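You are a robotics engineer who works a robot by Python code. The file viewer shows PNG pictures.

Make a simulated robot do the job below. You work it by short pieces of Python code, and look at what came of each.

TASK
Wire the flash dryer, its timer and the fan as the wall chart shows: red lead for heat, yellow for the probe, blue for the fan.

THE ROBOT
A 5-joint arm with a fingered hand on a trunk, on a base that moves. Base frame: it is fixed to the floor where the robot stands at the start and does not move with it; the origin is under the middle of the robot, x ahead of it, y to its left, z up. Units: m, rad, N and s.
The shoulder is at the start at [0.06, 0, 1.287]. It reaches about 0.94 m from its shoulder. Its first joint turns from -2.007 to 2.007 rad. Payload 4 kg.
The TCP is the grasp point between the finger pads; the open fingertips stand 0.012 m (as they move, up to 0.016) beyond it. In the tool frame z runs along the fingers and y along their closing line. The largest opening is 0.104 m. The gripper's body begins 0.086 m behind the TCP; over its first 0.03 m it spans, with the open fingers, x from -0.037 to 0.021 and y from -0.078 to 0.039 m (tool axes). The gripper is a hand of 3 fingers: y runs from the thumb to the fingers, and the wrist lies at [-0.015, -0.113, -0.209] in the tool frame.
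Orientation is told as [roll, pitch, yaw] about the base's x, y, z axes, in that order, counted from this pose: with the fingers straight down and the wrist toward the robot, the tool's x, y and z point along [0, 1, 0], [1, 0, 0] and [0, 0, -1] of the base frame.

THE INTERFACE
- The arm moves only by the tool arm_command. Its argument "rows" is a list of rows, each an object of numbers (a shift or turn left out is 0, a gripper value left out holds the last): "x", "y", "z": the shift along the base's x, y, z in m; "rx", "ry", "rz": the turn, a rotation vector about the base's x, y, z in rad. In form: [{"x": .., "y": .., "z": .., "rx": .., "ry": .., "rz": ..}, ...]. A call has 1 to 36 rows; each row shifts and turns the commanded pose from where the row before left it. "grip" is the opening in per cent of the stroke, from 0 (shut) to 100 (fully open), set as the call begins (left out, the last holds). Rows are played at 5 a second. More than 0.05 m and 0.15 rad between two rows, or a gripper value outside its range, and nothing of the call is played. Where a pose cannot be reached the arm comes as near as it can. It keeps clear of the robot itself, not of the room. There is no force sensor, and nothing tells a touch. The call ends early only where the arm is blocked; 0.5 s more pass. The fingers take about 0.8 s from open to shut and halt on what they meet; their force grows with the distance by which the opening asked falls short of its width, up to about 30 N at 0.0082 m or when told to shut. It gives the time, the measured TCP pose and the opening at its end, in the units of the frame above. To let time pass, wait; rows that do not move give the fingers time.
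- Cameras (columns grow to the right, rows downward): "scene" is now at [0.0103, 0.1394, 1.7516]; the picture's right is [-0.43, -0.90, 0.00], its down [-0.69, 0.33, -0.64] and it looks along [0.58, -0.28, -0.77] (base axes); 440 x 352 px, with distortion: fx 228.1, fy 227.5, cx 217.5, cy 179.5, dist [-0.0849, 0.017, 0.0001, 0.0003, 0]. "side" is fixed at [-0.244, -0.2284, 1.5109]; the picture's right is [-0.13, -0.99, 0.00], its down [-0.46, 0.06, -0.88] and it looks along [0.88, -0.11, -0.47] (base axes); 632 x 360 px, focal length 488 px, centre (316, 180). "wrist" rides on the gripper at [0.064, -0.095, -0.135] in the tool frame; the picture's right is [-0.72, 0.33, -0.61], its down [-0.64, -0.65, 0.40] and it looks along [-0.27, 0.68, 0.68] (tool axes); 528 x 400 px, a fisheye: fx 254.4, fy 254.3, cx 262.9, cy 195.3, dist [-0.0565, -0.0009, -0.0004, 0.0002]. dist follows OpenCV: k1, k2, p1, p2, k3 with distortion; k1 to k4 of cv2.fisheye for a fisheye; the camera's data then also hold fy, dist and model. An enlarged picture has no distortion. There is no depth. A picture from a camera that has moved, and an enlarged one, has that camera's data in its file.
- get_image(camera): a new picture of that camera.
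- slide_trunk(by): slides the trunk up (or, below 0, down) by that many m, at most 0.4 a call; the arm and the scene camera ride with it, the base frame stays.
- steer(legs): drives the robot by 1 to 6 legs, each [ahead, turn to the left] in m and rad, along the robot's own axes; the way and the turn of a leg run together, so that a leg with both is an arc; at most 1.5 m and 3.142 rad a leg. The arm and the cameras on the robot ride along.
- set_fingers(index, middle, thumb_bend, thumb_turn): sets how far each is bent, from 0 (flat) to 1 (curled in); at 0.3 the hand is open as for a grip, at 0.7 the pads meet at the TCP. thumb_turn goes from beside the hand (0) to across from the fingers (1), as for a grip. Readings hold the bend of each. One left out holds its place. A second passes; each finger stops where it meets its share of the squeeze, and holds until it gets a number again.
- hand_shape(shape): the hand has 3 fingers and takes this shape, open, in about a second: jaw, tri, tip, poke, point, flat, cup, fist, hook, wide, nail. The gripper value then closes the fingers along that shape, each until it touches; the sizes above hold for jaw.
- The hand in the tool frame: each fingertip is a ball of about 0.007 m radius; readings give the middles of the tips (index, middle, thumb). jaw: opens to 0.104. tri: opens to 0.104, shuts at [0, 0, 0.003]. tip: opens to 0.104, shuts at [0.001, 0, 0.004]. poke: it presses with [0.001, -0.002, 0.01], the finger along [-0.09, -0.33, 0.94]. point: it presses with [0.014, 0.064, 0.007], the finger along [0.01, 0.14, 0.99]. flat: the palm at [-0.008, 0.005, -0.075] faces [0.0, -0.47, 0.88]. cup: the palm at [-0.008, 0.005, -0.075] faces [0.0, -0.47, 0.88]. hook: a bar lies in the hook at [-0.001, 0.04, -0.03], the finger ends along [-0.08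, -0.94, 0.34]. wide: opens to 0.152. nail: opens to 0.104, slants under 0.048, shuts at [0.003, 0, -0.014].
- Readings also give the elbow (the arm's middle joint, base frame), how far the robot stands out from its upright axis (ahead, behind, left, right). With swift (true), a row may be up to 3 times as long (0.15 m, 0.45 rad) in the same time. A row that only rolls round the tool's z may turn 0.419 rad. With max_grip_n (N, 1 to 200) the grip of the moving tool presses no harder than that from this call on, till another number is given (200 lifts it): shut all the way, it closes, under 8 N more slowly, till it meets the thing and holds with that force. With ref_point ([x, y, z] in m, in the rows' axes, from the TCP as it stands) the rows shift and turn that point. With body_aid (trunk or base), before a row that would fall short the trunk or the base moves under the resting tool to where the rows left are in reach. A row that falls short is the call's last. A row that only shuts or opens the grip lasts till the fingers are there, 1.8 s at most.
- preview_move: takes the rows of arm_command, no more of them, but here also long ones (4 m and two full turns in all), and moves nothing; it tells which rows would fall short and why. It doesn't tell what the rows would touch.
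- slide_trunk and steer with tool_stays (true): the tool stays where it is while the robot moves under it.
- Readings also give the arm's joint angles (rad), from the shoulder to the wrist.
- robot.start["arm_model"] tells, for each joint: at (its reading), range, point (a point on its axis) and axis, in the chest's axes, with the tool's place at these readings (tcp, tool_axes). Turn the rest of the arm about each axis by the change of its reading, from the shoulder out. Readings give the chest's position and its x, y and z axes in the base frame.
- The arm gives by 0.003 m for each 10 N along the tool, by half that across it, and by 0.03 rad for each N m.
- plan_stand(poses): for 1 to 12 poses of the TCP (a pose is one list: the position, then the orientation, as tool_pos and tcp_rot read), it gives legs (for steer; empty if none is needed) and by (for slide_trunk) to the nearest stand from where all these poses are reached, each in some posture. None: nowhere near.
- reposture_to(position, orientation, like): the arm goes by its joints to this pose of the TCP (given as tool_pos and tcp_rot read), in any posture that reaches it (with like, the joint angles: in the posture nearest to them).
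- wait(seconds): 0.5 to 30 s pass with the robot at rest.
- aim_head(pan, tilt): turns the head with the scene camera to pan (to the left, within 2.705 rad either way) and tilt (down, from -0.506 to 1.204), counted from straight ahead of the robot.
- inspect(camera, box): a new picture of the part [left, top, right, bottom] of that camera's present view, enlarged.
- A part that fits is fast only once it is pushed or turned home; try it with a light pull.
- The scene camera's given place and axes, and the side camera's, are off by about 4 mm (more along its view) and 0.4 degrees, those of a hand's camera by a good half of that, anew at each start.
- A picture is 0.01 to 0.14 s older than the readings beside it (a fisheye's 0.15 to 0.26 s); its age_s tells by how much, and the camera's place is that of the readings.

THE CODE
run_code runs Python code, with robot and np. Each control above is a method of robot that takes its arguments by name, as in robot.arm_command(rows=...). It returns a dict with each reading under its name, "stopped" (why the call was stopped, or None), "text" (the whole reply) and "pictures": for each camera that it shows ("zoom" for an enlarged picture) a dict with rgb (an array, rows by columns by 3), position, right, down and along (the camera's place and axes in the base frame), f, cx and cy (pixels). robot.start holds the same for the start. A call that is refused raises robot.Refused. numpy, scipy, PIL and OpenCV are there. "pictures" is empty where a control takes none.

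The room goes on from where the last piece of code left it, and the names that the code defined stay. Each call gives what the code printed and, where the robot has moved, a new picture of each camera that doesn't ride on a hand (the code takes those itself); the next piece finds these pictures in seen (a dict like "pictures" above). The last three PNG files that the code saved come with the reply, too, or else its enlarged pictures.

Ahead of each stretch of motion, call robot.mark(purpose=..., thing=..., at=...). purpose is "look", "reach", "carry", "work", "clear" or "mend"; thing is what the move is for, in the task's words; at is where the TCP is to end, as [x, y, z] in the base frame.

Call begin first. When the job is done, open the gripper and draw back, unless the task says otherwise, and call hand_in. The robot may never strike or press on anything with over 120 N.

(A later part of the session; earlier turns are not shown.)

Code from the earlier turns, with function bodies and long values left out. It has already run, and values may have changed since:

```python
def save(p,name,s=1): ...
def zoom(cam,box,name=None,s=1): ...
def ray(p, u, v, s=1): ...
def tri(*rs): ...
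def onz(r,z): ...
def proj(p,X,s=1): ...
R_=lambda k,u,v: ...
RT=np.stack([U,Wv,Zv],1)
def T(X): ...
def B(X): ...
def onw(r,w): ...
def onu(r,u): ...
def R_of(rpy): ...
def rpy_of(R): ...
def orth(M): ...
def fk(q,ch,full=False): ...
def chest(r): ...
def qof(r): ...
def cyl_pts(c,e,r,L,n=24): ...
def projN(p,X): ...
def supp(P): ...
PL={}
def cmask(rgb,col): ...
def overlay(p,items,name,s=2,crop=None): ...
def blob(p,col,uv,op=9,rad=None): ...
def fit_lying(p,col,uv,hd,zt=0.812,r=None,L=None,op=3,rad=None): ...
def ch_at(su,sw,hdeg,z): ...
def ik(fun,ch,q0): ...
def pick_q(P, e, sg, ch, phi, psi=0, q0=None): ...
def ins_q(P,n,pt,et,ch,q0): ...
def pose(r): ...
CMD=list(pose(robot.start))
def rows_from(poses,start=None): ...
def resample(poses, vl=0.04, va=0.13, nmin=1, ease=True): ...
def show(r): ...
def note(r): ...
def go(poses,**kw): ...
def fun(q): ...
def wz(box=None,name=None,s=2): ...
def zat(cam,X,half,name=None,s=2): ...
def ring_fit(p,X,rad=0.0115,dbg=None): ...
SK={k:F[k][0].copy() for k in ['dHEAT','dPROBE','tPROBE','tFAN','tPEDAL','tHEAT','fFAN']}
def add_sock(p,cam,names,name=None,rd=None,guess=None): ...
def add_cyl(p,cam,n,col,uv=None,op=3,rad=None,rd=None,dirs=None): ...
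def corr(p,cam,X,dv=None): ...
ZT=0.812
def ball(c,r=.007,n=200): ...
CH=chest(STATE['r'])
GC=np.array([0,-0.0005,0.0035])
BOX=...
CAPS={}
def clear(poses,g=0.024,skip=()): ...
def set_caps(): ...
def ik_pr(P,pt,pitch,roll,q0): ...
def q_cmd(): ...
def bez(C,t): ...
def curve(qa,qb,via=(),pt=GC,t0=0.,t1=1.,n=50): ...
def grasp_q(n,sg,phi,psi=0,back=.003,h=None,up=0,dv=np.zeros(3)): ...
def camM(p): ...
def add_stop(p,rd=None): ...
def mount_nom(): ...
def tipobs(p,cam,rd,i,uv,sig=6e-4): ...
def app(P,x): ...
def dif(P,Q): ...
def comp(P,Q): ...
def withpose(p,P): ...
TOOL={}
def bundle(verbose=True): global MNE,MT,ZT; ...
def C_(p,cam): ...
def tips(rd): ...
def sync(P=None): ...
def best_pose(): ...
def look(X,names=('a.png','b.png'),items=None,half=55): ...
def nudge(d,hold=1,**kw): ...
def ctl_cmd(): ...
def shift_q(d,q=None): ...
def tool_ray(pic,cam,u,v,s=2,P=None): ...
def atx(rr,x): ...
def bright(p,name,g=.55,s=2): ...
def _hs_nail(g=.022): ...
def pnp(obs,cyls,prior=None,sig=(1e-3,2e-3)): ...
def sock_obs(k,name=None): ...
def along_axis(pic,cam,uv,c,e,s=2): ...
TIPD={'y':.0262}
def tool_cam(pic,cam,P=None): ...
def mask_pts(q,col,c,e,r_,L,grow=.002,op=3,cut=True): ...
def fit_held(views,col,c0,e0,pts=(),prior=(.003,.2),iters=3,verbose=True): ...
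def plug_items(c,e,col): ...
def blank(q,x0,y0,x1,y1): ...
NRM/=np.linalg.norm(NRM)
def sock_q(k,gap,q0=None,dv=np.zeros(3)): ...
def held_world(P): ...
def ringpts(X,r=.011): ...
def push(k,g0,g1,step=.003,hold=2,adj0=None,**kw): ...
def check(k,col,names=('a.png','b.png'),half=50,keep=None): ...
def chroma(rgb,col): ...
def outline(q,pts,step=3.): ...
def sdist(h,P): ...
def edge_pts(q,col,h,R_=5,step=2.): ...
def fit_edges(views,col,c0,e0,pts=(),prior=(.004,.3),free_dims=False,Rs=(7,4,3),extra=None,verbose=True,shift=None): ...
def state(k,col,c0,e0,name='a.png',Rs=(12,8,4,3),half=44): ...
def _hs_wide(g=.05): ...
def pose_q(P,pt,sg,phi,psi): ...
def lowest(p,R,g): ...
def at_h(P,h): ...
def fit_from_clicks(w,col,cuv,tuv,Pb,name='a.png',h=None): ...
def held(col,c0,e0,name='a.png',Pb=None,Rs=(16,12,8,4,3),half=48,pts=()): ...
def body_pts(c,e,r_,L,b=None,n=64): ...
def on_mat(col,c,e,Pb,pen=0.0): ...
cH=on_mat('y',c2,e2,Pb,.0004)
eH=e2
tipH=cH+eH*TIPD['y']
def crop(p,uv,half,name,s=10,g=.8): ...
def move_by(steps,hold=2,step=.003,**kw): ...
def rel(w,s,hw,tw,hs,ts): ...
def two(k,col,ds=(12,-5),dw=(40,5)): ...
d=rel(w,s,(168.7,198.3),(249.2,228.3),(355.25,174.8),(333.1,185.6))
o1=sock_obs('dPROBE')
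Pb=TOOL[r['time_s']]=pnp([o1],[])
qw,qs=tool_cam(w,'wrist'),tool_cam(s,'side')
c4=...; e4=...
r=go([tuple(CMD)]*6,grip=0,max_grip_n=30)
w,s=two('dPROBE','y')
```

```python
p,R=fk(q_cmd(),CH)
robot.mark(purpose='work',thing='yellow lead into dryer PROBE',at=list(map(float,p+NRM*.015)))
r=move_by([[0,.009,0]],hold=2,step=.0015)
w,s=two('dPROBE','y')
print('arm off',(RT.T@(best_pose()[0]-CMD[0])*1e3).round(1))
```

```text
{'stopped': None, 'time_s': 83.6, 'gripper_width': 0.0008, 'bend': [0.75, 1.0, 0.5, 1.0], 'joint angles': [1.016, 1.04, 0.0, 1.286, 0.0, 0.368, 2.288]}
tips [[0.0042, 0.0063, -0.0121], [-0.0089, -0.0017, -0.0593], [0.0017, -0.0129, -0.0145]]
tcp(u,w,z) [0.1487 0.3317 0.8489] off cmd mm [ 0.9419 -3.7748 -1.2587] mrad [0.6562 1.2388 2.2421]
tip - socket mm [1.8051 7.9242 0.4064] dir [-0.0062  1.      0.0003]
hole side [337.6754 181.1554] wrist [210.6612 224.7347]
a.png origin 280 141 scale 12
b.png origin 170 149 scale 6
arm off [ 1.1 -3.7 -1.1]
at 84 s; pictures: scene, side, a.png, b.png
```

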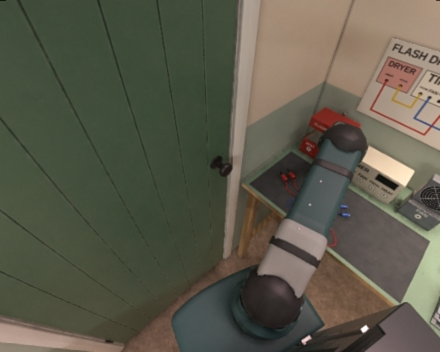

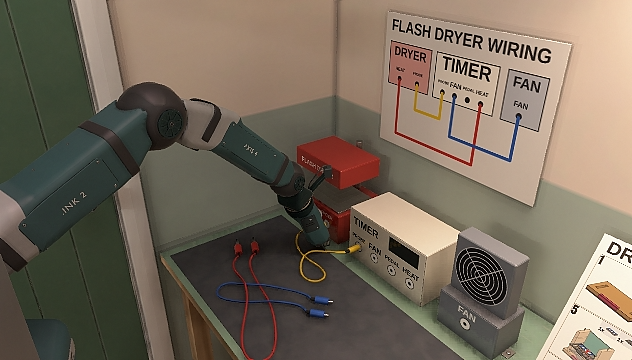

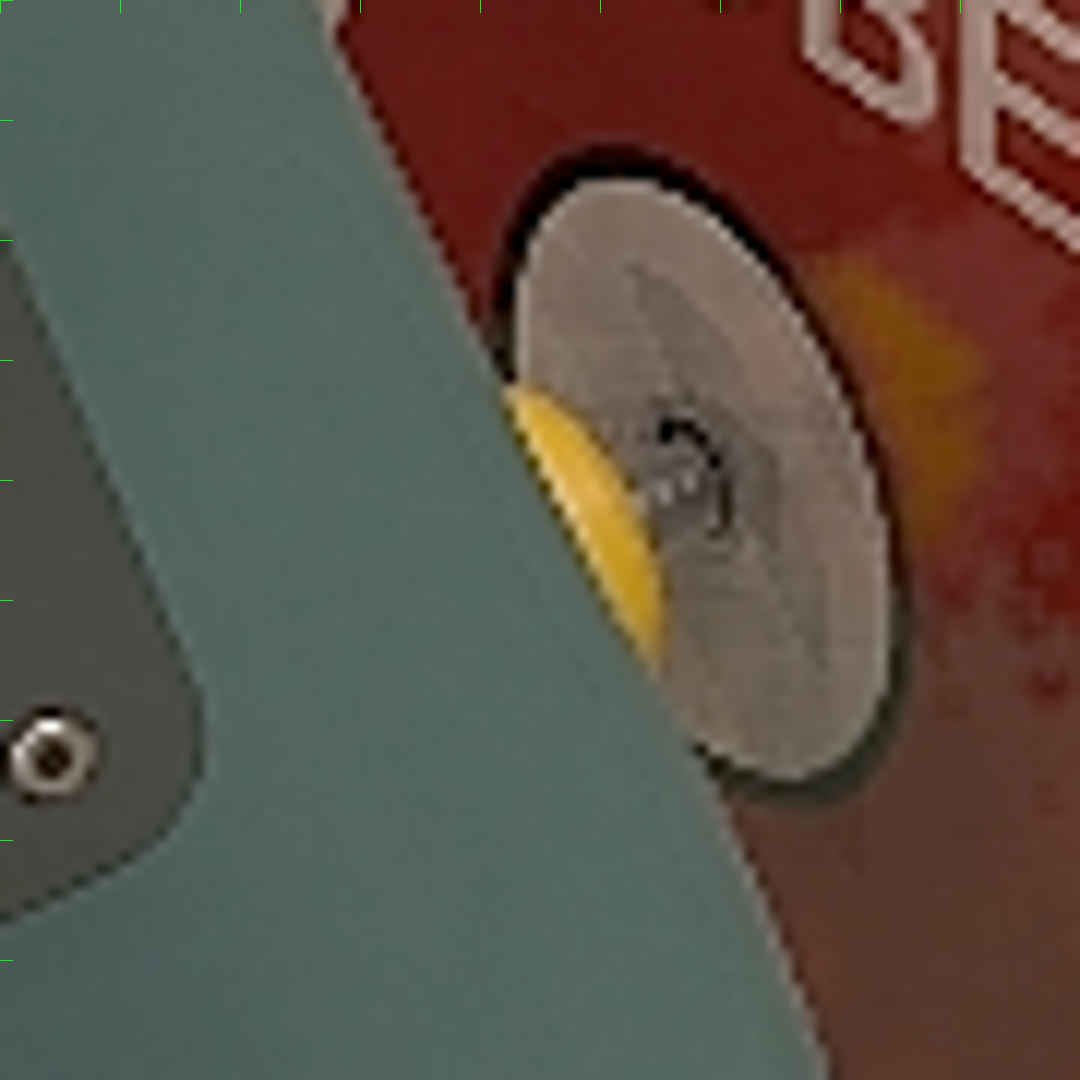

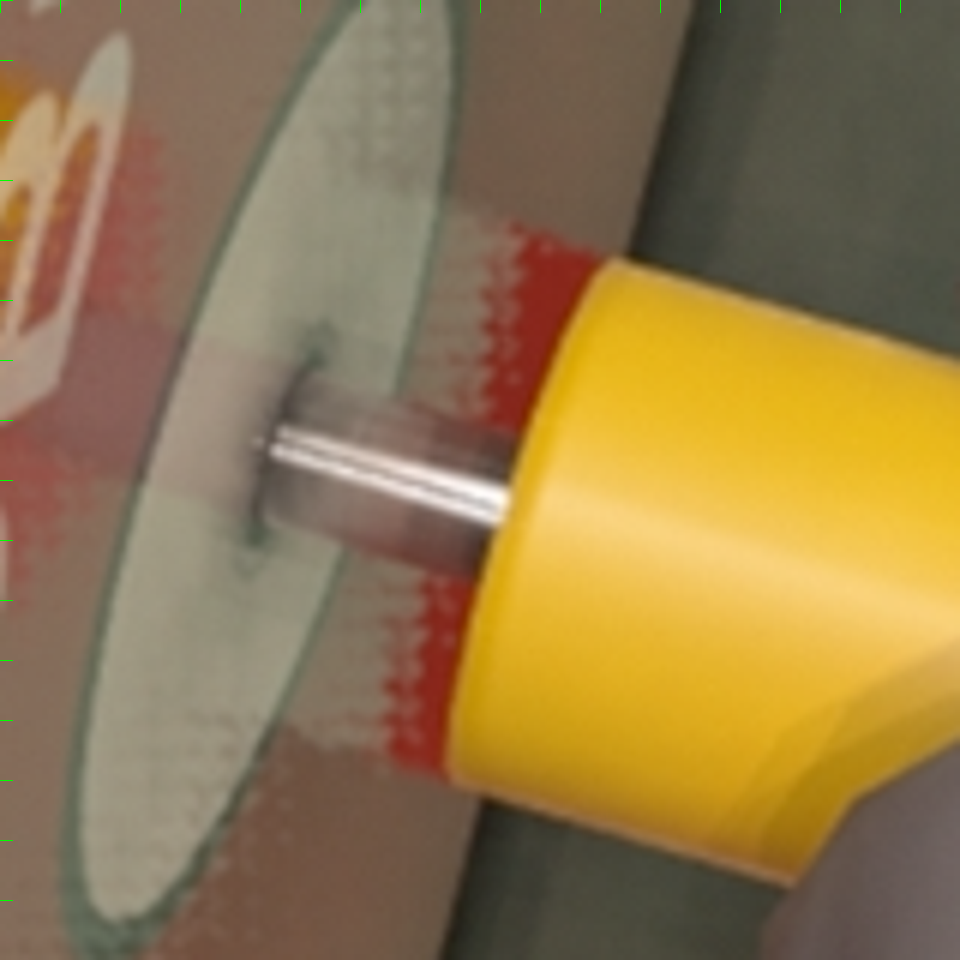

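```python
r=move_by([[0,.0075,0]],hold=2,step=.0015)
w,s=two('dPROBE','y')
print('arm off',(RT.T@(best_pose()[0]-CMD[0])*1e3).round(1))
```

```text
{'stopped': None, 'time_s': 85.1, 'gripper_width': 0.0018, 'bend': [0.75, 1.0, 0.5, 1.0], 'joint angles': [1.019, 1.056, 0.0, 1.251, 0.0, 0.391, 2.283]}
tips [[0.0045, 0.0058, -0.0133], [-0.0089, -0.0017, -0.0593], [0.0004, -0.0129, -0.0149]]
tcp(u,w,z) [0.1489 0.3384 0.8503] off cmd mm [ 1.1235 -4.5696  0.1519] mrad [-0.7593  0.7738  1.7802]
tip - socket mm [ 2.674  14.5529  1.2373] dir [-0.007  1.     0.   ]
hole side [325.8754 187.0554] wrist [257.7074 239.081 ]
a.png origin 268 147 scale 12
b.png origin 217 164 scale 6
arm off [ 1.9 -4.6 -0.2]
at 85 s; pictures: scene, side, a.png, b.png
```

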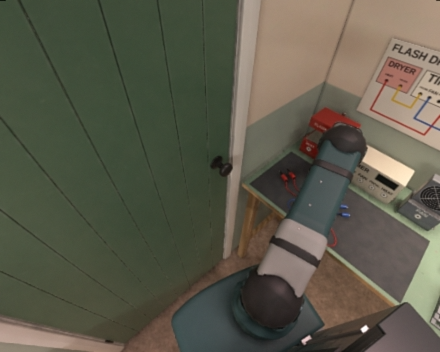

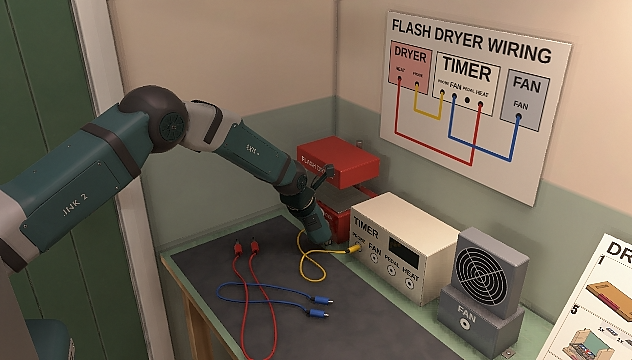

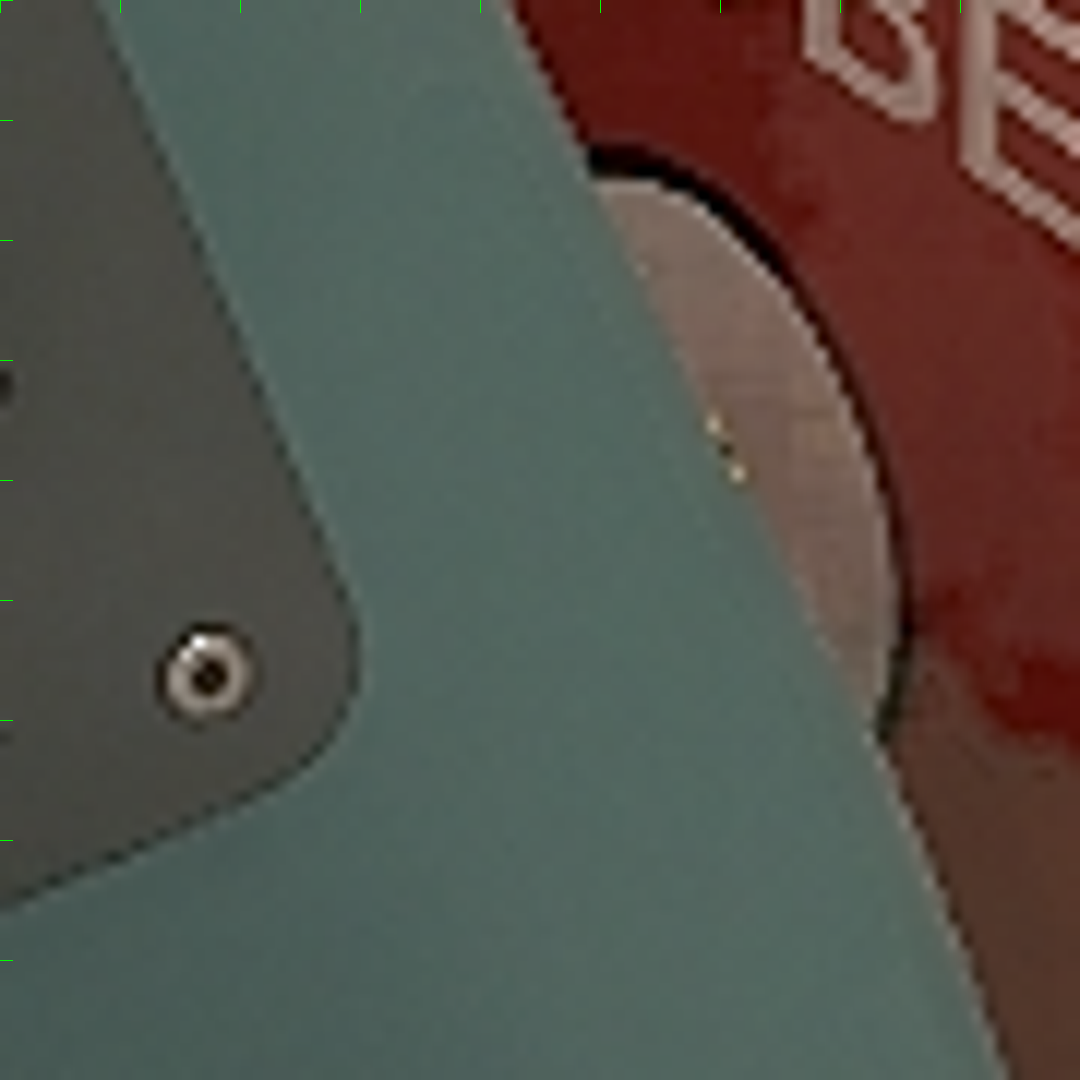

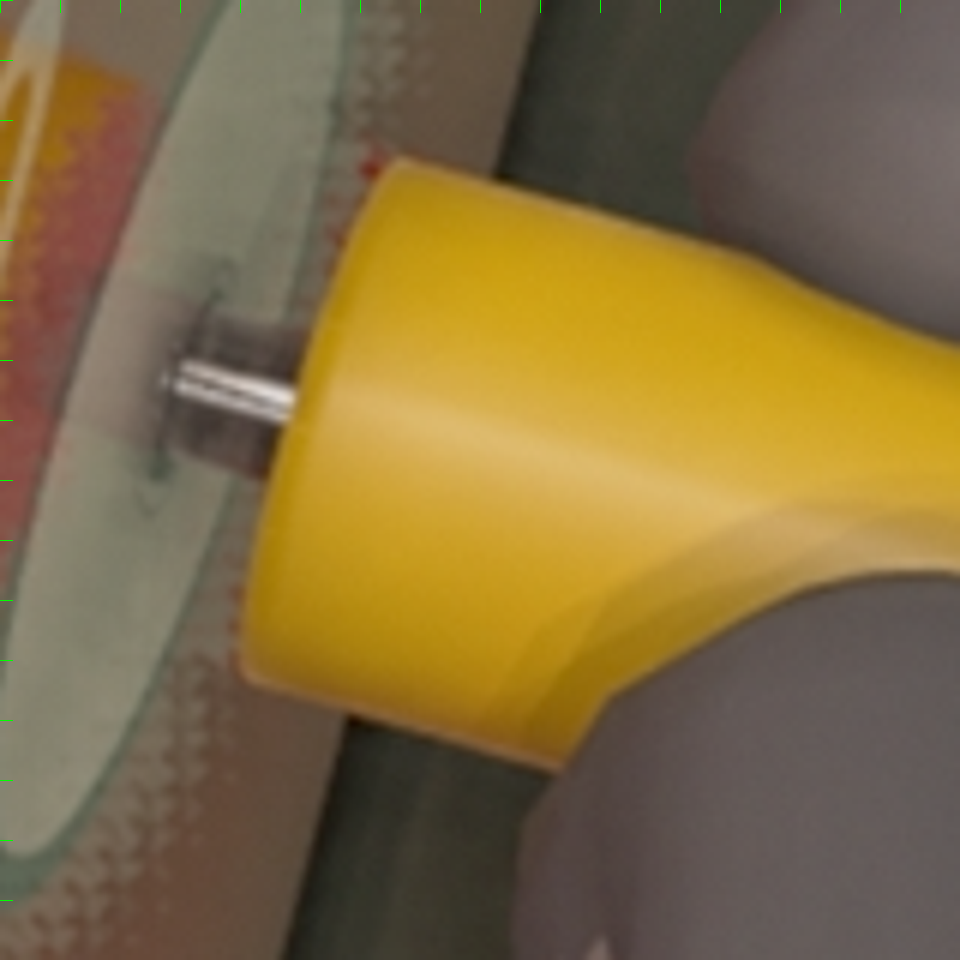

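```python
Pb=best_pose(); z=RT.T@Pb[1][:,2]; print('tool axes in bench',(RT.T@Pb[1]).T.round(3))
Cm=.15*np.eye(3)+.15*np.outer(z,z)
for off in ([1.1,-3.7,-1.1],[1.9,-4.6,-.2],[1.1,-4.6,.15]): print(np.linalg.solve(Cm,off).round(1))
clear([Pb],.006,skip=('y1','y2'))
print(cH,eH,tipH)
c2,e2=state('dPROBE','y',cH-eH*.0045,eH,half=60)
print(c2,e2)
im=robot.get_image(camera='wrist')['pictures']['wrist']
from PIL import Image
Image.fromarray(im['rgb']).resize((1056,800),Image.LANCZOS).save('b.png')
```

```text
tool axes in bench [[ 0.447  0.833  0.326]
 [ 0.638 -0.042 -0.769]
 [-0.626  0.552 -0.55 ]]
[  2.9 -20.8 -11.2]
[  5.1 -24.   -8. ]
[  0.4 -24.6  -5.1]
clearance mm (row, part): {'dryer': (np.float64(8.0), 0, 1), 'head': (np.float64(12.0), 0, 21), 'mat': (np.float64(5.9), 0, 4)}
[ 0.0049 -0.0042 -0.0126] [ 0.8296 -0.0462  0.5564] [ 0.0277 -0.0055  0.0027]
c [ 0.0017 -0.0045 -0.0134] e [ 0.8459 -0.0971  0.5244] phi 31.8 theta -5.6 tip [ 0.025  -0.0071  0.001 ] sd [0.12 0.17 0.21] [0.9 0.7] n [198] med [np.float64(0.32)] shift [-0.  0.] 
arm off [ 1.9 -4.6 -0.2] dir [-0.0064 -0.002   0.0622] face-sock [ 1.7 -2.2  1.7] tip-sock [ 1.5 11.5  2.6]
[ 0.0017 -0.0045 -0.0134] [ 0.8459 -0.0971  0.5244]
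at 85 s; pictures: a.png, b.png
```

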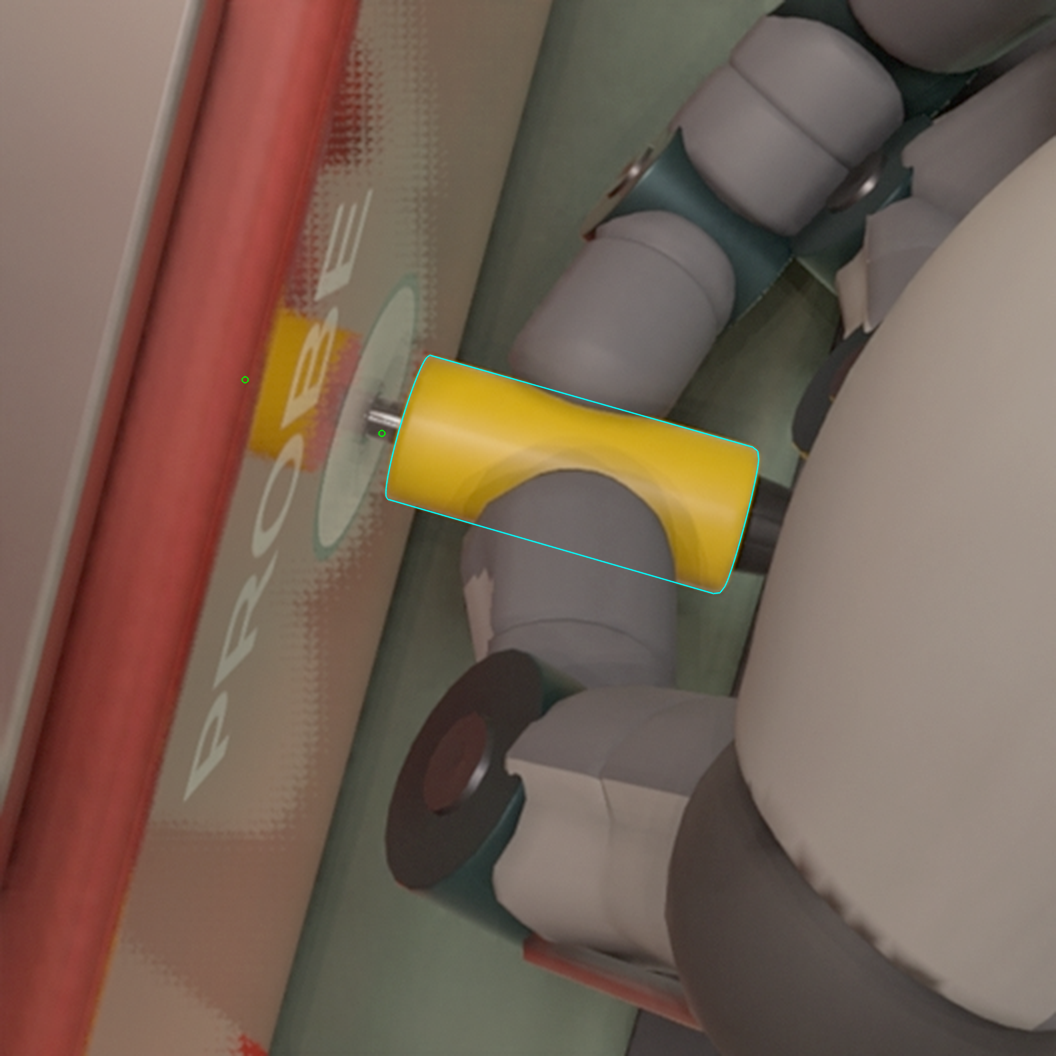

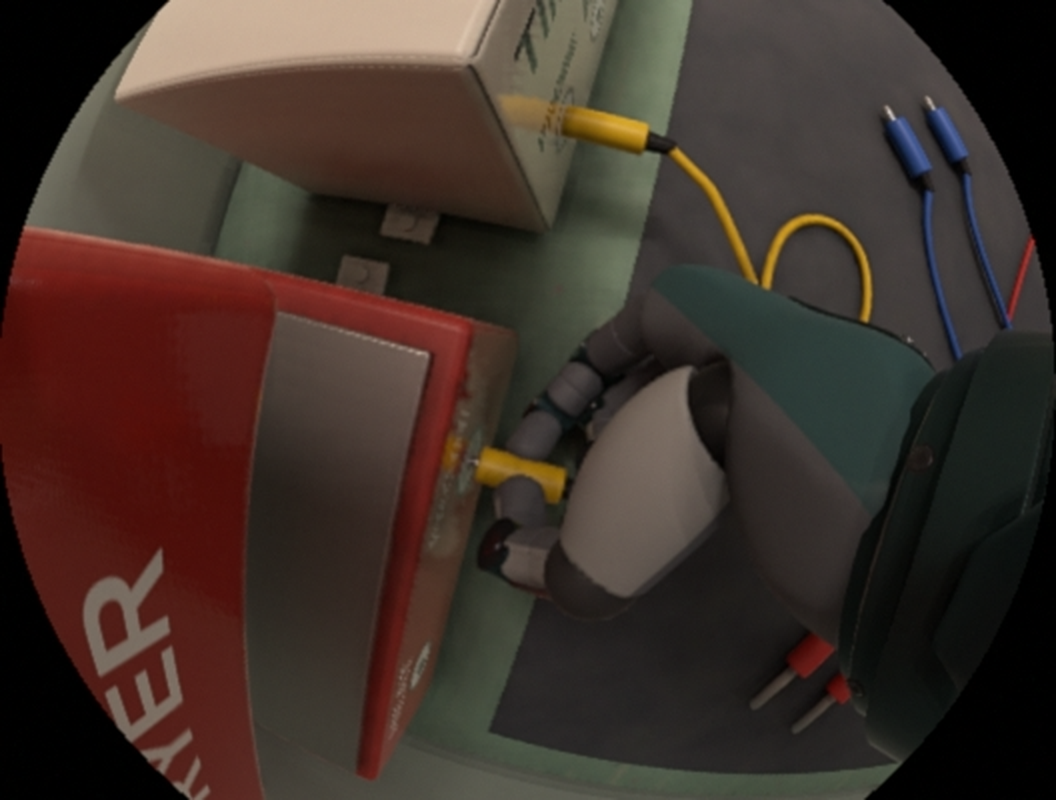

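```python
r=move_by([[-.0004,.0045,0]],hold=3,step=.0012)
w,s=two('dPROBE','y')
c2,e2=state('dPROBE','y',c2-e2*.001,e2,half=60)
```

```text
{'stopped': None, 'time_s': 86.7, 'gripper_width': 0.0018, 'bend': [0.75, 1.0, 0.5, 1.0], 'joint angles': [1.019, 1.063, 0.0, 1.237, 0.0, 0.4, 2.283]}
tips [[0.0045, 0.0058, -0.0133], [-0.0089, -0.0017, -0.0593], [0.0004, -0.0129, -0.0149]]
tcp(u,w,z) [0.1482 0.3393 0.8508] off cmd mm [ 0.8253 -8.2438  0.6561] mrad [-1.5365 -0.5984 -0.4531]
tip - socket mm [ 1.5363 15.9191  1.7513] dir [-0.005  1.    -0.001]
hole side [325.9227 190.106 ] wrist [265.1219 233.4156]
a.png origin 268 150 scale 12
b.png origin 225 158 scale 6
c [ 0.0015 -0.0042 -0.0131] e [ 0.8538 -0.1056  0.5097] phi 30.8 theta -6.1 tip [ 0.025  -0.0071  0.0009] sd [0.17 0.2  0.23] [1.1 0.8] n [179] med [np.float64(0.27)] shift [-0.  0.] 
arm off [ 1.2 -7.7  0.3] dir [ 0.0027 -0.0031  0.0783] face-sock [ 0.5 -0.9  2. ] tip-sock [ 0.4 12.8  3.1]
at 87 s; pictures: scene, side, b.png, a.png
```

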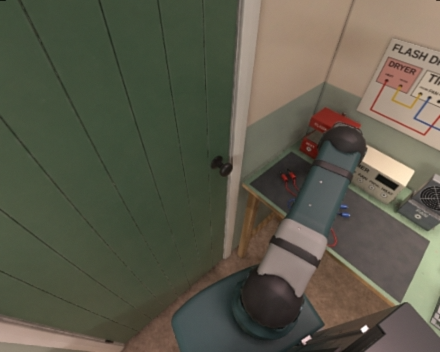

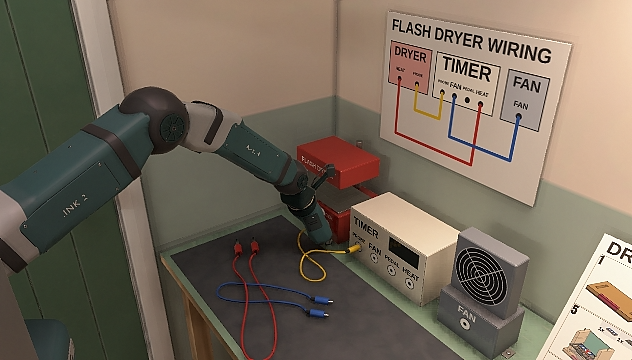

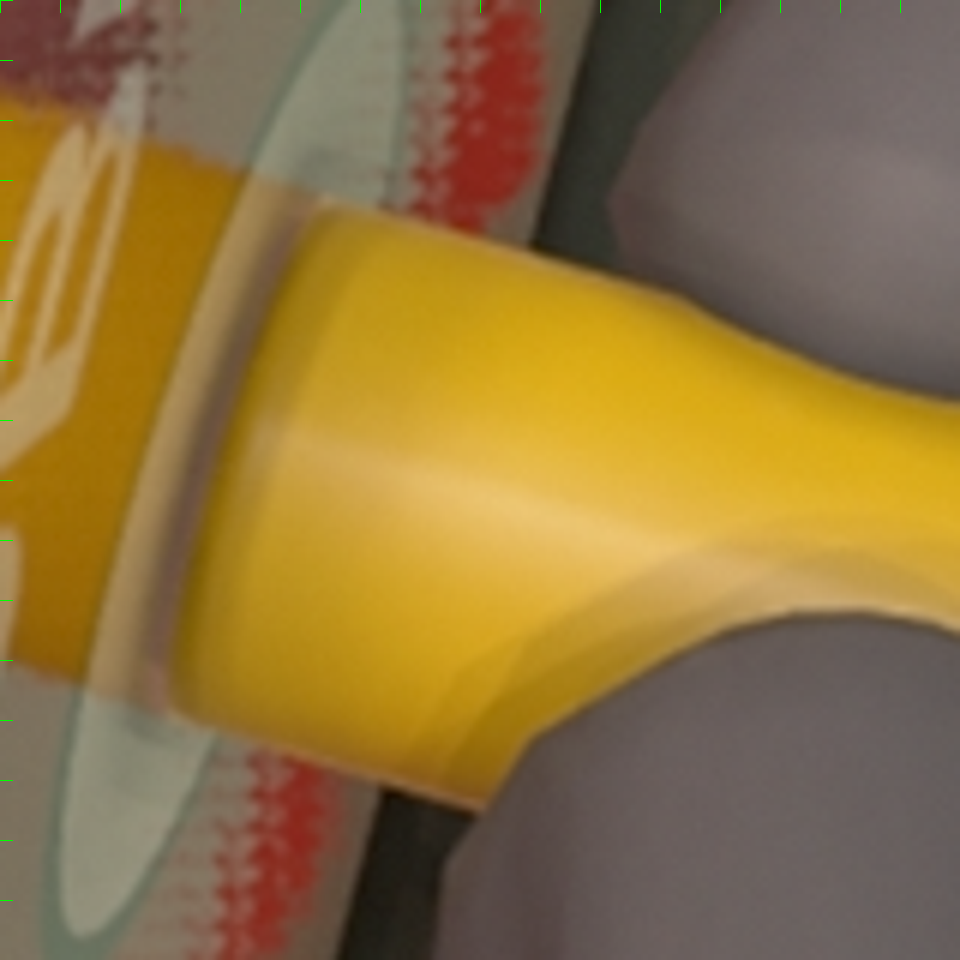

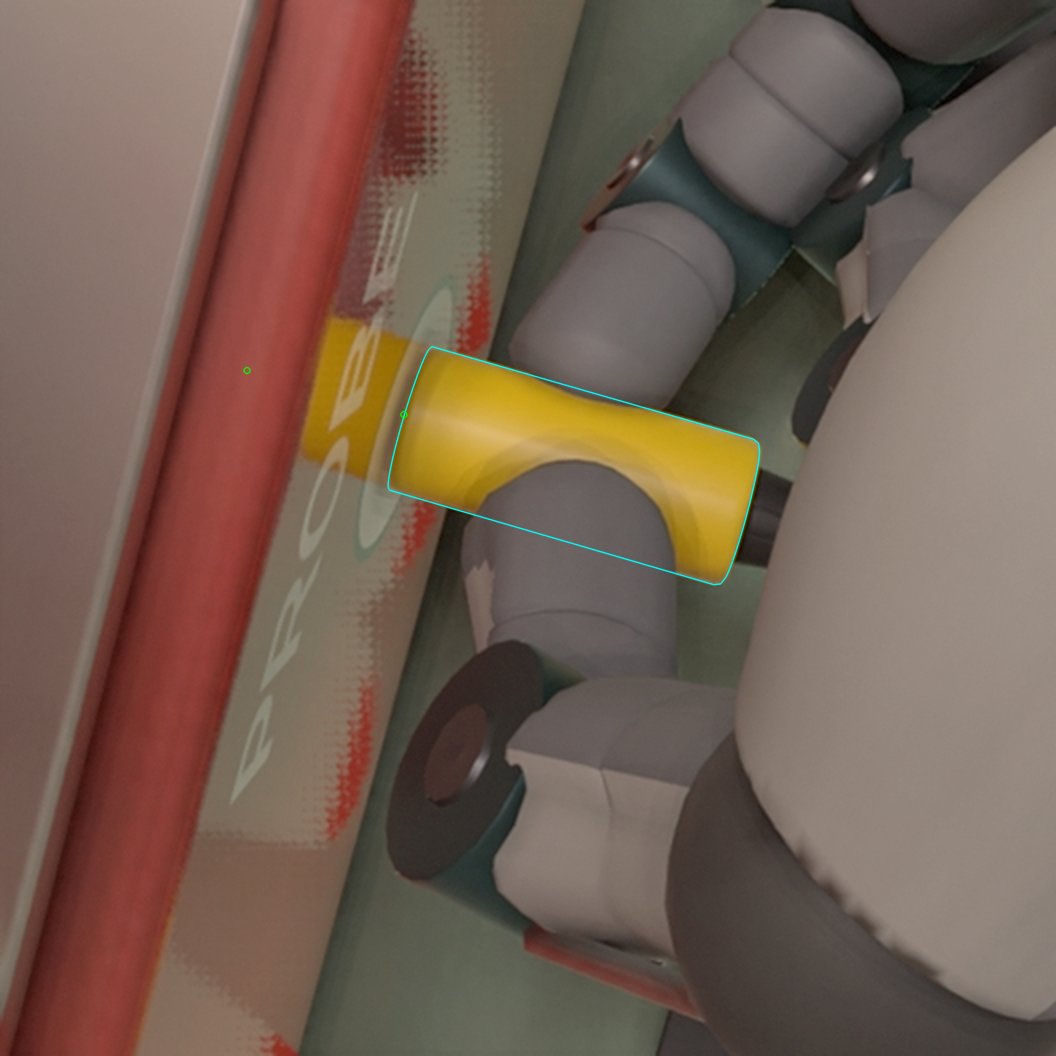

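```python
r=move_by([[0,-.0075,0],[0,-.0018,0]],hold=2,step=.0025)
w,s=two('dPROBE','y')
print('arm off',(RT.T@(best_pose()[0]-CMD[0])*1e3).round(1))
```

```text
{'stopped': None, 'time_s': 88.4, 'gripper_width': 0.0018, 'bend': [0.75, 1.0, 0.5, 1.0], 'joint angles': [1.016, 1.049, 0.0, 1.262, 0.0, 0.386, 2.288]}
tips [[0.0042, 0.0076, -0.0122], [-0.0086, -0.0017, -0.0601], [0.001, -0.0135, -0.0142]]
tcp(u,w,z) [0.1477 0.3374 0.8502] off cmd mm [ 0.2989 -0.8066  0.043 ] mrad [-1.2514  1.6148 -2.449 ]
tip - socket mm [ 1.1209 13.5571  1.6786] dir [-0.0044  1.     -0.0012]
hole side [325.9227 190.106 ] wrist [254.3134 230.3086]
a.png origin 268 150 scale 12
b.png origin 214 155 scale 6
arm off [ 0.7 -0.8  0.3]
at 88 s; pictures: scene, side, a.png, b.png
```

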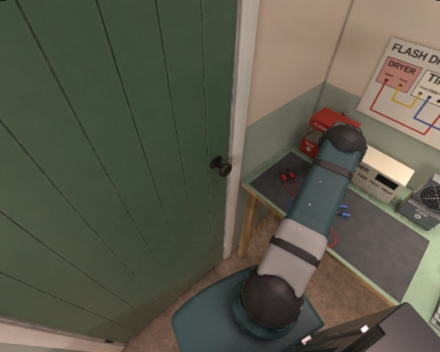

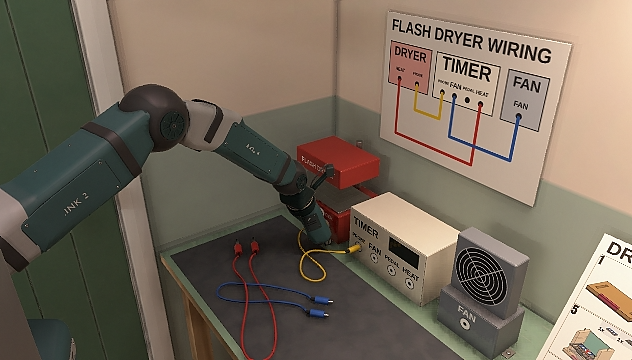

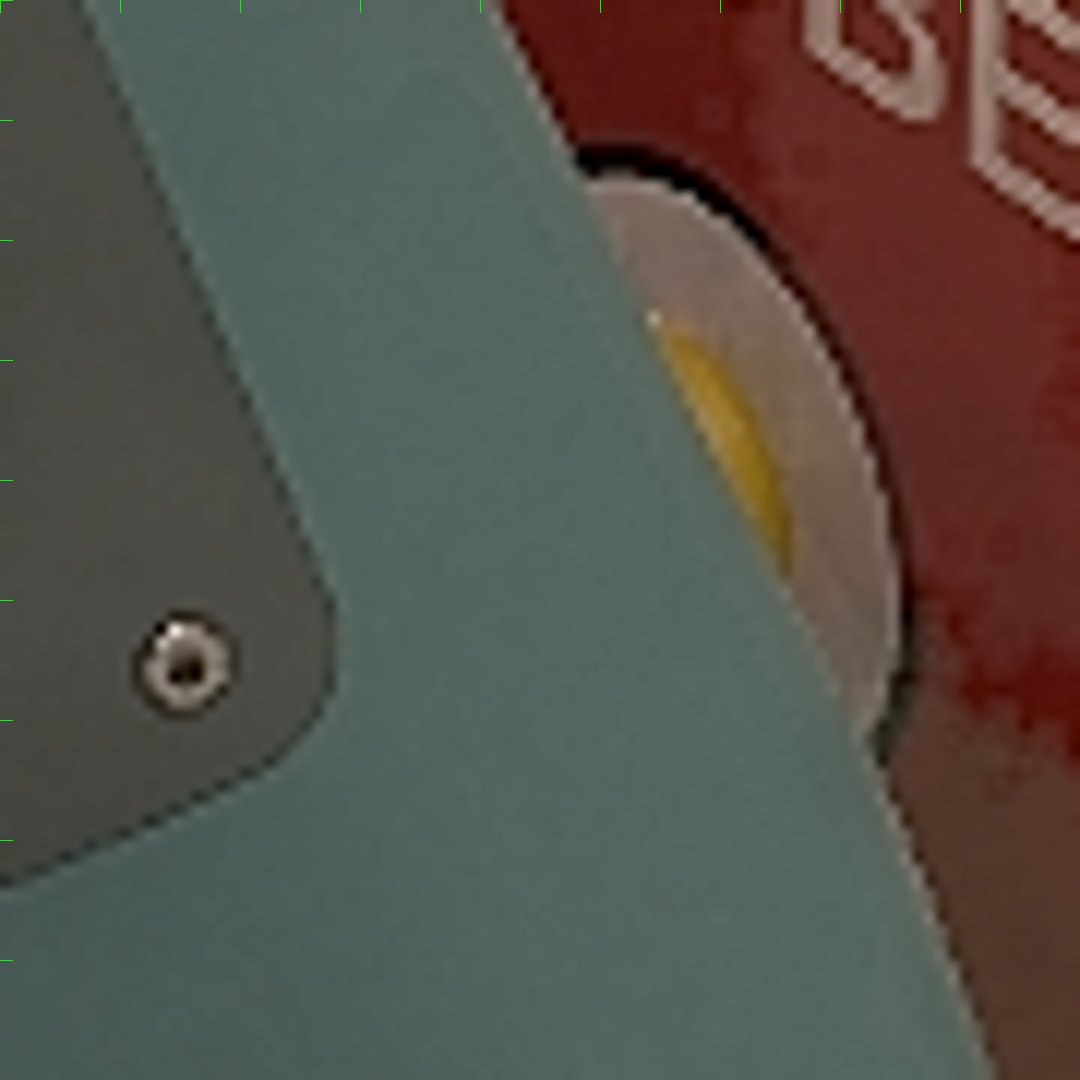

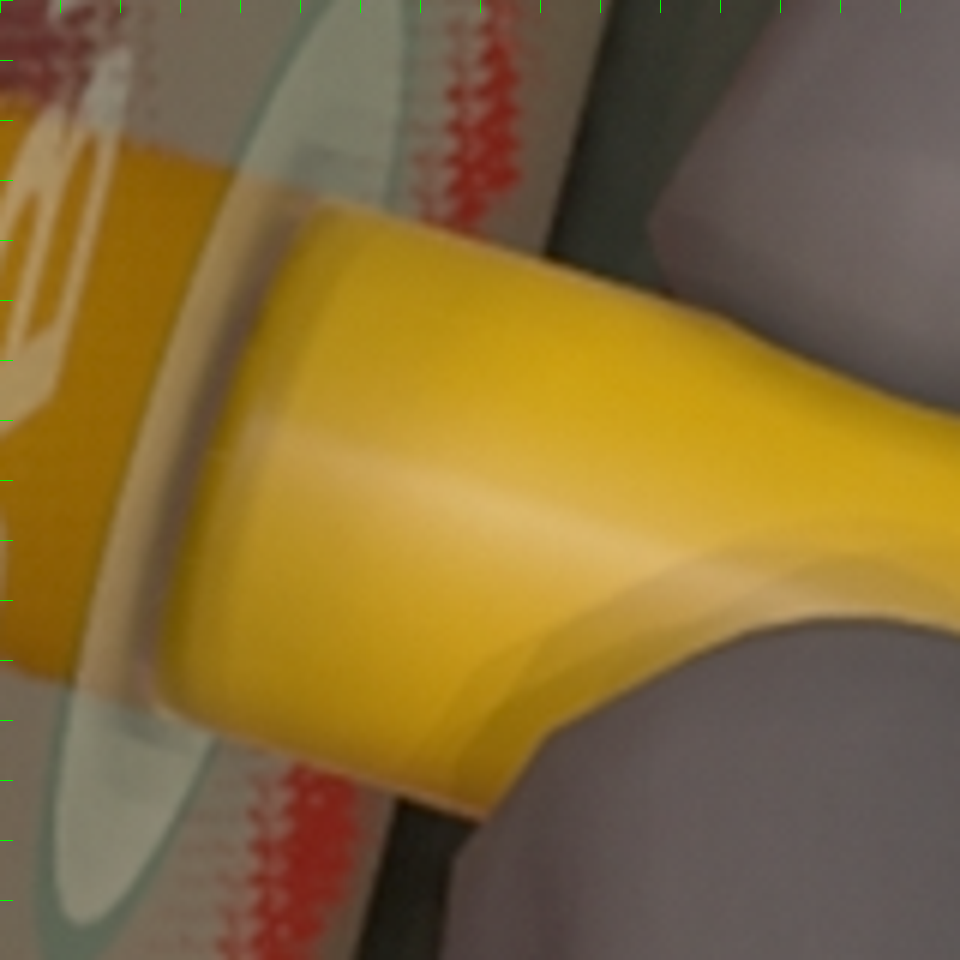

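```python
r=move_by([[0,-.002,0]],hold=2,step=.002)
w,s=two('dPROBE','y')
print('arm off',(RT.T@(best_pose()[0]-CMD[0])*1e3).round(1))
print(BOX); print({k:(T(a),T(b),r_) for k,(a,b,r_) in CAPS.items()})
```

```text
{'stopped': None, 'time_s': 89.4, 'gripper_width': 0.0003, 'bend': [0.75, 1.0, 0.5, 1.0], 'joint angles': [1.014, 1.045, 0.0, 1.267, 0.0, 0.382, 2.29]}
tips [[0.0042, 0.0076, -0.0122], [-0.0088, -0.002, -0.0594], [0.0019, -0.0132, -0.0138]]
tcp(u,w,z) [0.1471 0.3372 0.8507] off cmd mm [-0.2856  0.9424  0.5402] mrad [-1.1791  2.2238 -3.4481]
tip - socket mm [ 0.0122 13.0394  2.4749] dir [-0.0025  1.     -0.0006]
hole side [331.7754 192.9554] wrist [253.9393 224.9376]
a.png origin 274 152 scale 12
b.png origin 213 149 scale 6
arm off [-0.4  0.7  1. ]
{'dryer': ([0.02, 0.348, 0.8], [0.2, 0.5, 0.905]), 'head': ([0.02, 0.35, 0.97], [0.2, 0.48, 1.025]), 'timer': ([0.24, 0.349, 0.8], [0.462, 0.5, 0.95]), 'fanb': ([0.508, 0.35, 0.8], [0.64, 0.45, 0.9]), 'fan': ([0.51, 0.37, 0.8], [0.64, 0.43, 1.04]), 'wall': ([-0.3, -1, 0], [-0.03, 1, 2]), 'mat': ([-0.1, -0.02, 0.5], [2, 1, np.float64(0.8227459274496036)])}
{'r1': (array([0.0994, 0.1338, 0.8308]), array([0.0739, 0.1447, 0.8308]), np.float64(0.008005855765845168)), 'r2': (array([0.1147, 0.1701, 0.8308]), array([0.0892, 0.181 , 0.8308]), np.float64(0.008005855765845168)), 'b1': (array([0.3317, 0.1881, 0.8295]), array([0.3524, 0.2059, 0.8295]), np.float64(0.006794817899236257)), 'b2': (array([0.3571, 0.1582, 0.8295]), array([0.3777, 0.1762, 0.8295]), np.float64(0.006794817899236257)), 'y1': (array([0.2742, 0.3495, 0.8604]), array([0.2744, 0.3115, 0.8604]), 0.006)}
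at 89 s; pictures: scene, side, a.png, b.png
```

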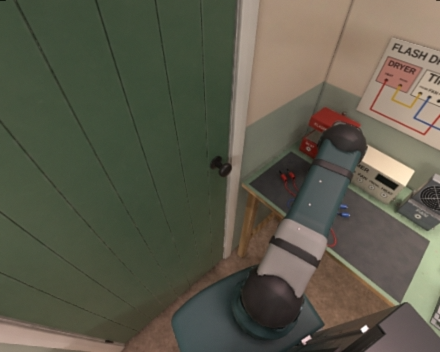

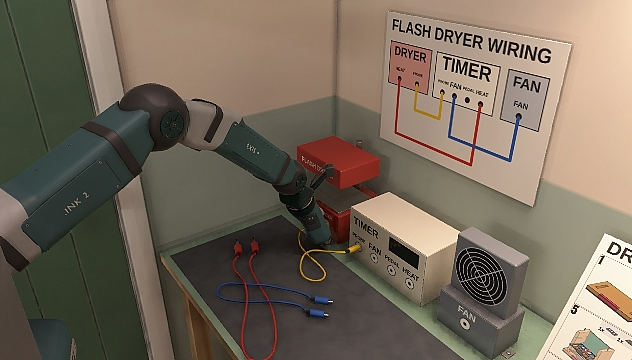

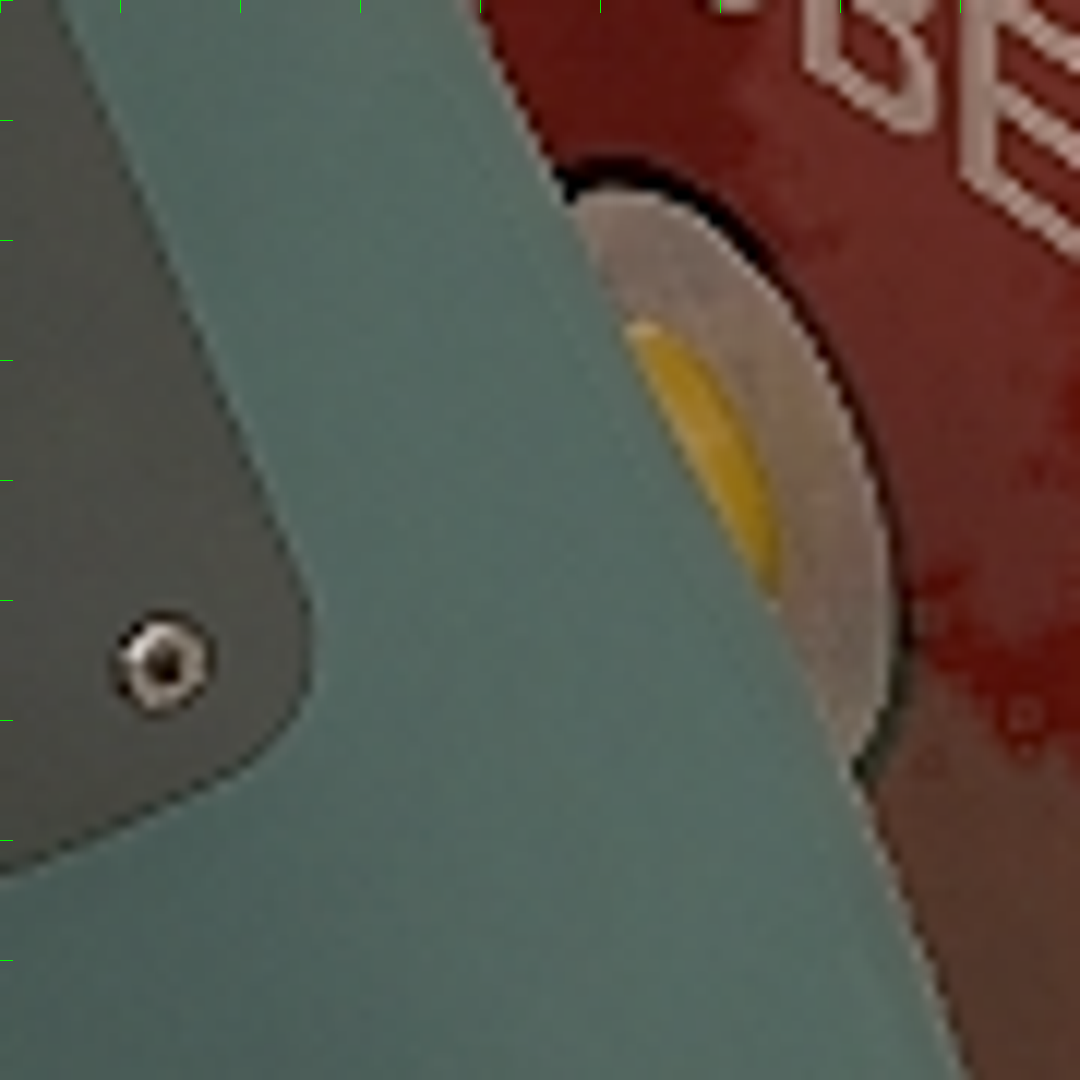

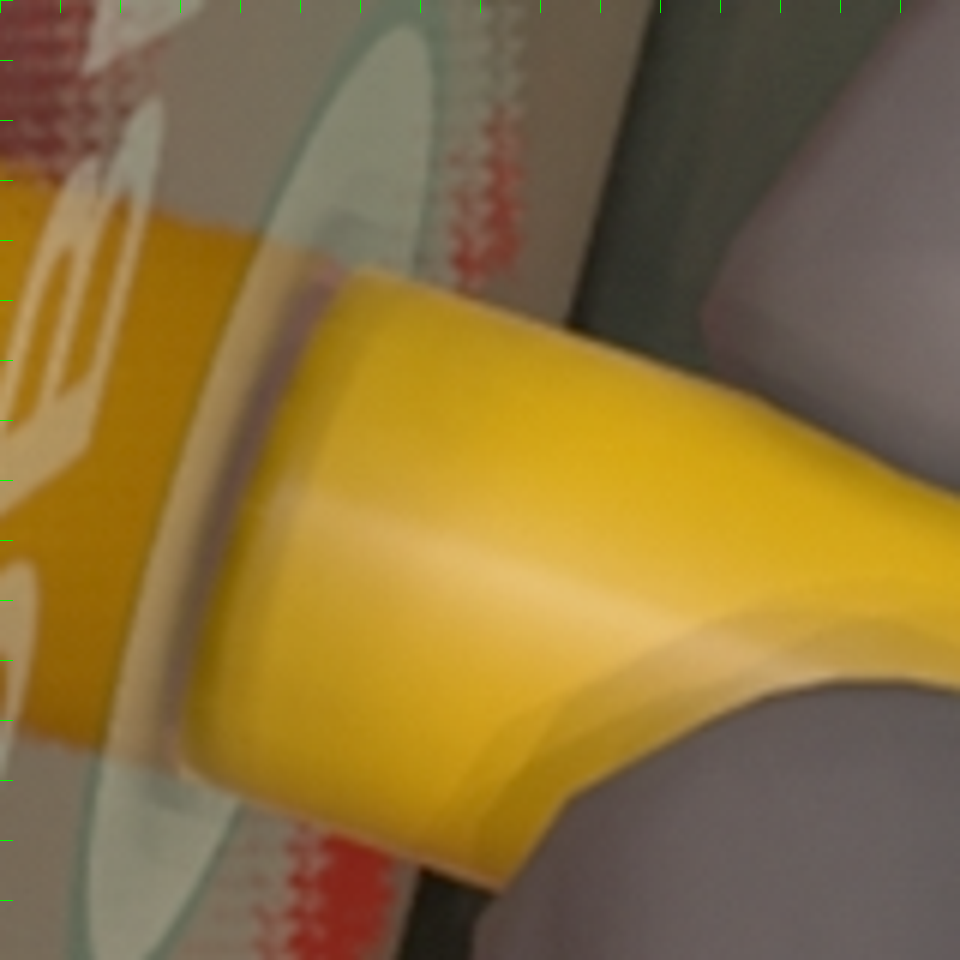

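```python
CAPS['y2']=(SK['dPROBE'],SK['dPROBE']-NRM*.038,.006)
print(q_cmd())
for n in ['b1','b2']:
    c,e,r_,L=PL[n]; s=zat('side',c,53); Sc=C_(s,'side'); uv=proj(Sc,c)
    f=fit_lying(Sc,'b',uv,np.arctan2(e[1],e[0]),zt=ZT,r=r_,L=L,rad=70); et=RT.T@f[1]
    print(n,T(f[0]),np.degrees(np.arctan2(et[0],et[1])).round(1),f[-1], 'was',T(c))
def eh(sg,phi,th):
    phi,th=np.radians([phi,th]); return np.array([sg*np.cos(phi)*np.cos(th),np.sin(th),np.sin(phi)*np.cos(th)])
for n in ['b2','b1']:
  for phi in [25,30,35,40]:
    print(phi,end=' '); q,P=grasp_q(n,-1,phi)
for k in ['fFAN','tFAN']:
  for phi,th in [(25,-10),(25,0),(25,10),(32,0),(38,-10),(38,0),(38,10)]:
    e_=eh(-1,phi,th); tip=GC+e_*(.003+TIPD['b'])
    qq,err=ins_q(SK[k]+NRM*.009,NRM,tip,e_,CH,q); p,R=fk(qq,CH)
    print(k,phi,th,qq.round(2),round(err,5),'y in bench',(RT.T@R[:,1]).round(2),end=' '); clear([(p,R)],.012,skip=('b1','b2'))
s=zat('side',B([.3,.18,ZT]),110); Image.fromarray(s['rgb']).save('a.png')
```

```text
[1.0151 1.0466 1.2714 0.3766 2.287 ]
b1 [0.342  0.1968 0.8295] 50.0 0.5158225960228524 was [0.342  0.197  0.8295]
b2 [0.3673 0.1671 0.8295] 49.5 0.5287133869308662 was [0.3674 0.1672 0.8295]
25 b2 q [ 1.29  0.76  2.09 -0.47 -0.66] err 0.0 theta 12.1
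30 b2 q [ 1.28  0.77  2.11 -0.55 -0.76] err 0.0 theta 7.5
35 b2 q [ 1.28  0.78  2.14 -0.64 -0.86] err 0.0 theta 3.5
40 b2 q [ 1.27  0.8   2.16 -0.73 -0.95] err 0.0 theta -0.0
25 b1 q [ 1.25  0.8   1.99 -0.41 -0.66] err 0.0 theta 8.8
30 b1 q [ 1.24  0.81  2.01 -0.48 -0.76] err 0.0 theta 4.2
35 b1 q [ 1.23  0.82  2.03 -0.57 -0.86] err 0.0 theta 0.2
40 b1 q [ 1.23  0.83  2.06 -0.66 -0.95] err 0.0 theta -3.3
fFAN 25 -10 [ 1.54  1.26  0.74  0.9  -2.25] 0.0 y in bench [-0.69 -0.18 -0.7 ] clearance mm (row, part): {'fanb': (np.float64(1.9), 0, 13), 'fan': (np.float64(20.4), 0, 18), 'mat': (np.float64(7.1), 0, 4)}
fFAN 25 0 [ 1.54  1.18  0.93  0.68 -2.12] 0.0 y in bench [-0.7  -0.   -0.71] clearance mm (row, part): {'fanb': (np.float64(0.9), 0, 7), 'fan': (np.float64(20.9), 0, 7), 'mat': (np.float64(5.2), 0, 4)}
fFAN 25 10 [ 1.54  1.12  1.07  0.48 -1.98] 0.0 y in bench [-0.71  0.17 -0.68] clearance mm (row, part): {'fanb': (np.float64(-3.9), 0, 7), 'fan': (np.float64(16.1), 0, 7), 'mat': (np.float64(5.2), 0, 4)}
fFAN 32 0 [ 1.54  1.11  1.09  0.48 -2.22] 0.0 y in bench [-0.66 -0.   -0.75] clearance mm (row, part): {'fanb': (np.float64(5.0), 0, 7), 'fan': (np.float64(25.0), 0, 7), 'mat': (np.float64(1.5), 0, 4)}
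fFAN 38 -10 [ 1.54  1.12  1.07  0.55 -2.43] 0.0 y in bench [-0.59 -0.18 -0.79] clearance mm (row, part): {'fanb': (np.float64(3.6), 0, 13), 'fan': (np.float64(23.6), 0, 13), 'mat': (np.float64(0.1), 0, 4)}
fFAN 38 0 [ 1.54  1.08  1.2   0.33 -2.31] 0.0 y in bench [-0.61 -0.   -0.79] clearance mm (row, part): {'fanb': (np.float64(7.8), 0, 1), 'fan': (np.float64(27.8), 0, 1), 'mat': (np.float64(-1.9), 0, 4)}
fFAN 38 10 [ 1.54  1.05  1.3   0.14 -2.18] 0.0 y in bench [-0.63  0.17 -0.75] clearance mm (row, part): {'fanb': (np.float64(3.7), 0, 7), 'fan': (np.float64(23.7), 0, 7), 'mat': (np.float64(-1.9), 0, 4)}
tFAN 25 -10 [ 1.2   1.17  0.92  0.82 -1.89] 0.0 y in bench [-0.74 -0.18 -0.64] clearance mm (row, part): {'timer': (np.float64(2.1), 0, 13), 'mat': (np.float64(10.3), 0, 4), 'y1': (np.float64(-3.8), 0, 7)}
tFAN 25 0 [ 1.2   1.1   1.08  0.62 -1.75] 0.0 y in bench [-0.79 -0.   -0.62] clearance mm (row, part): {'timer': (np.float64(1.1), 0, 7), 'mat': (np.float64(10.6), 0, 4), 'y1': (np.float64(-8.8), 0, 5)}
tFAN 25 10 [ 1.2   1.05  1.19  0.44 -1.6 ] 0.0 y in bench [-0.82  0.17 -0.55] clearance mm (row, part): {'timer': (np.float64(-3.7), 0, 7), 'mat': (np.float64(12.9), 0, 4), 'y1': (np.float64(-8.6), 0, 5)}
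tFAN 32 0 [ 1.2   1.04  1.21  0.45 -1.84] 0.0 y in bench [-0.77 -0.   -0.63] clearance mm (row, part): {'timer': (np.float64(5.2), 0, 7), 'mat': (np.float64(8.3), 0, 4), 'y1': (np.float64(-6.0), 0, 5)}
tFAN 38 -10 [ 1.19  1.05  1.19  0.51 -2.05] 0.0 y in bench [-0.69 -0.18 -0.7 ] clearance mm (row, part): {'timer': (np.float64(3.8), 0, 13), 'mat': (np.float64(5.3), 0, 4), 'y1': (np.float64(-4.6), 0, 7)}
tFAN 38 0 [ 1.2   1.01  1.31  0.31 -1.91] 0.0 y in bench [-0.76 -0.   -0.65] clearance mm (row, part): {'timer': (np.float64(8.0), 0, 1), 'mat': (np.float64(5.9), 0, 4), 'y1': (np.float64(-3.4), 0, 7)}
tFAN 38 10 [ 1.2   0.99  1.4   0.12 -1.75] 0.0 y in bench [-0.8   0.17 -0.57] clearance mm (row, part): {'timer': (np.float64(3.9), 0, 7), 'mat': (np.float64(9.0), 0, 4), 'y1': (np.float64(-9.5), 0, 5)}
at 89 s; pictures: a.png
```

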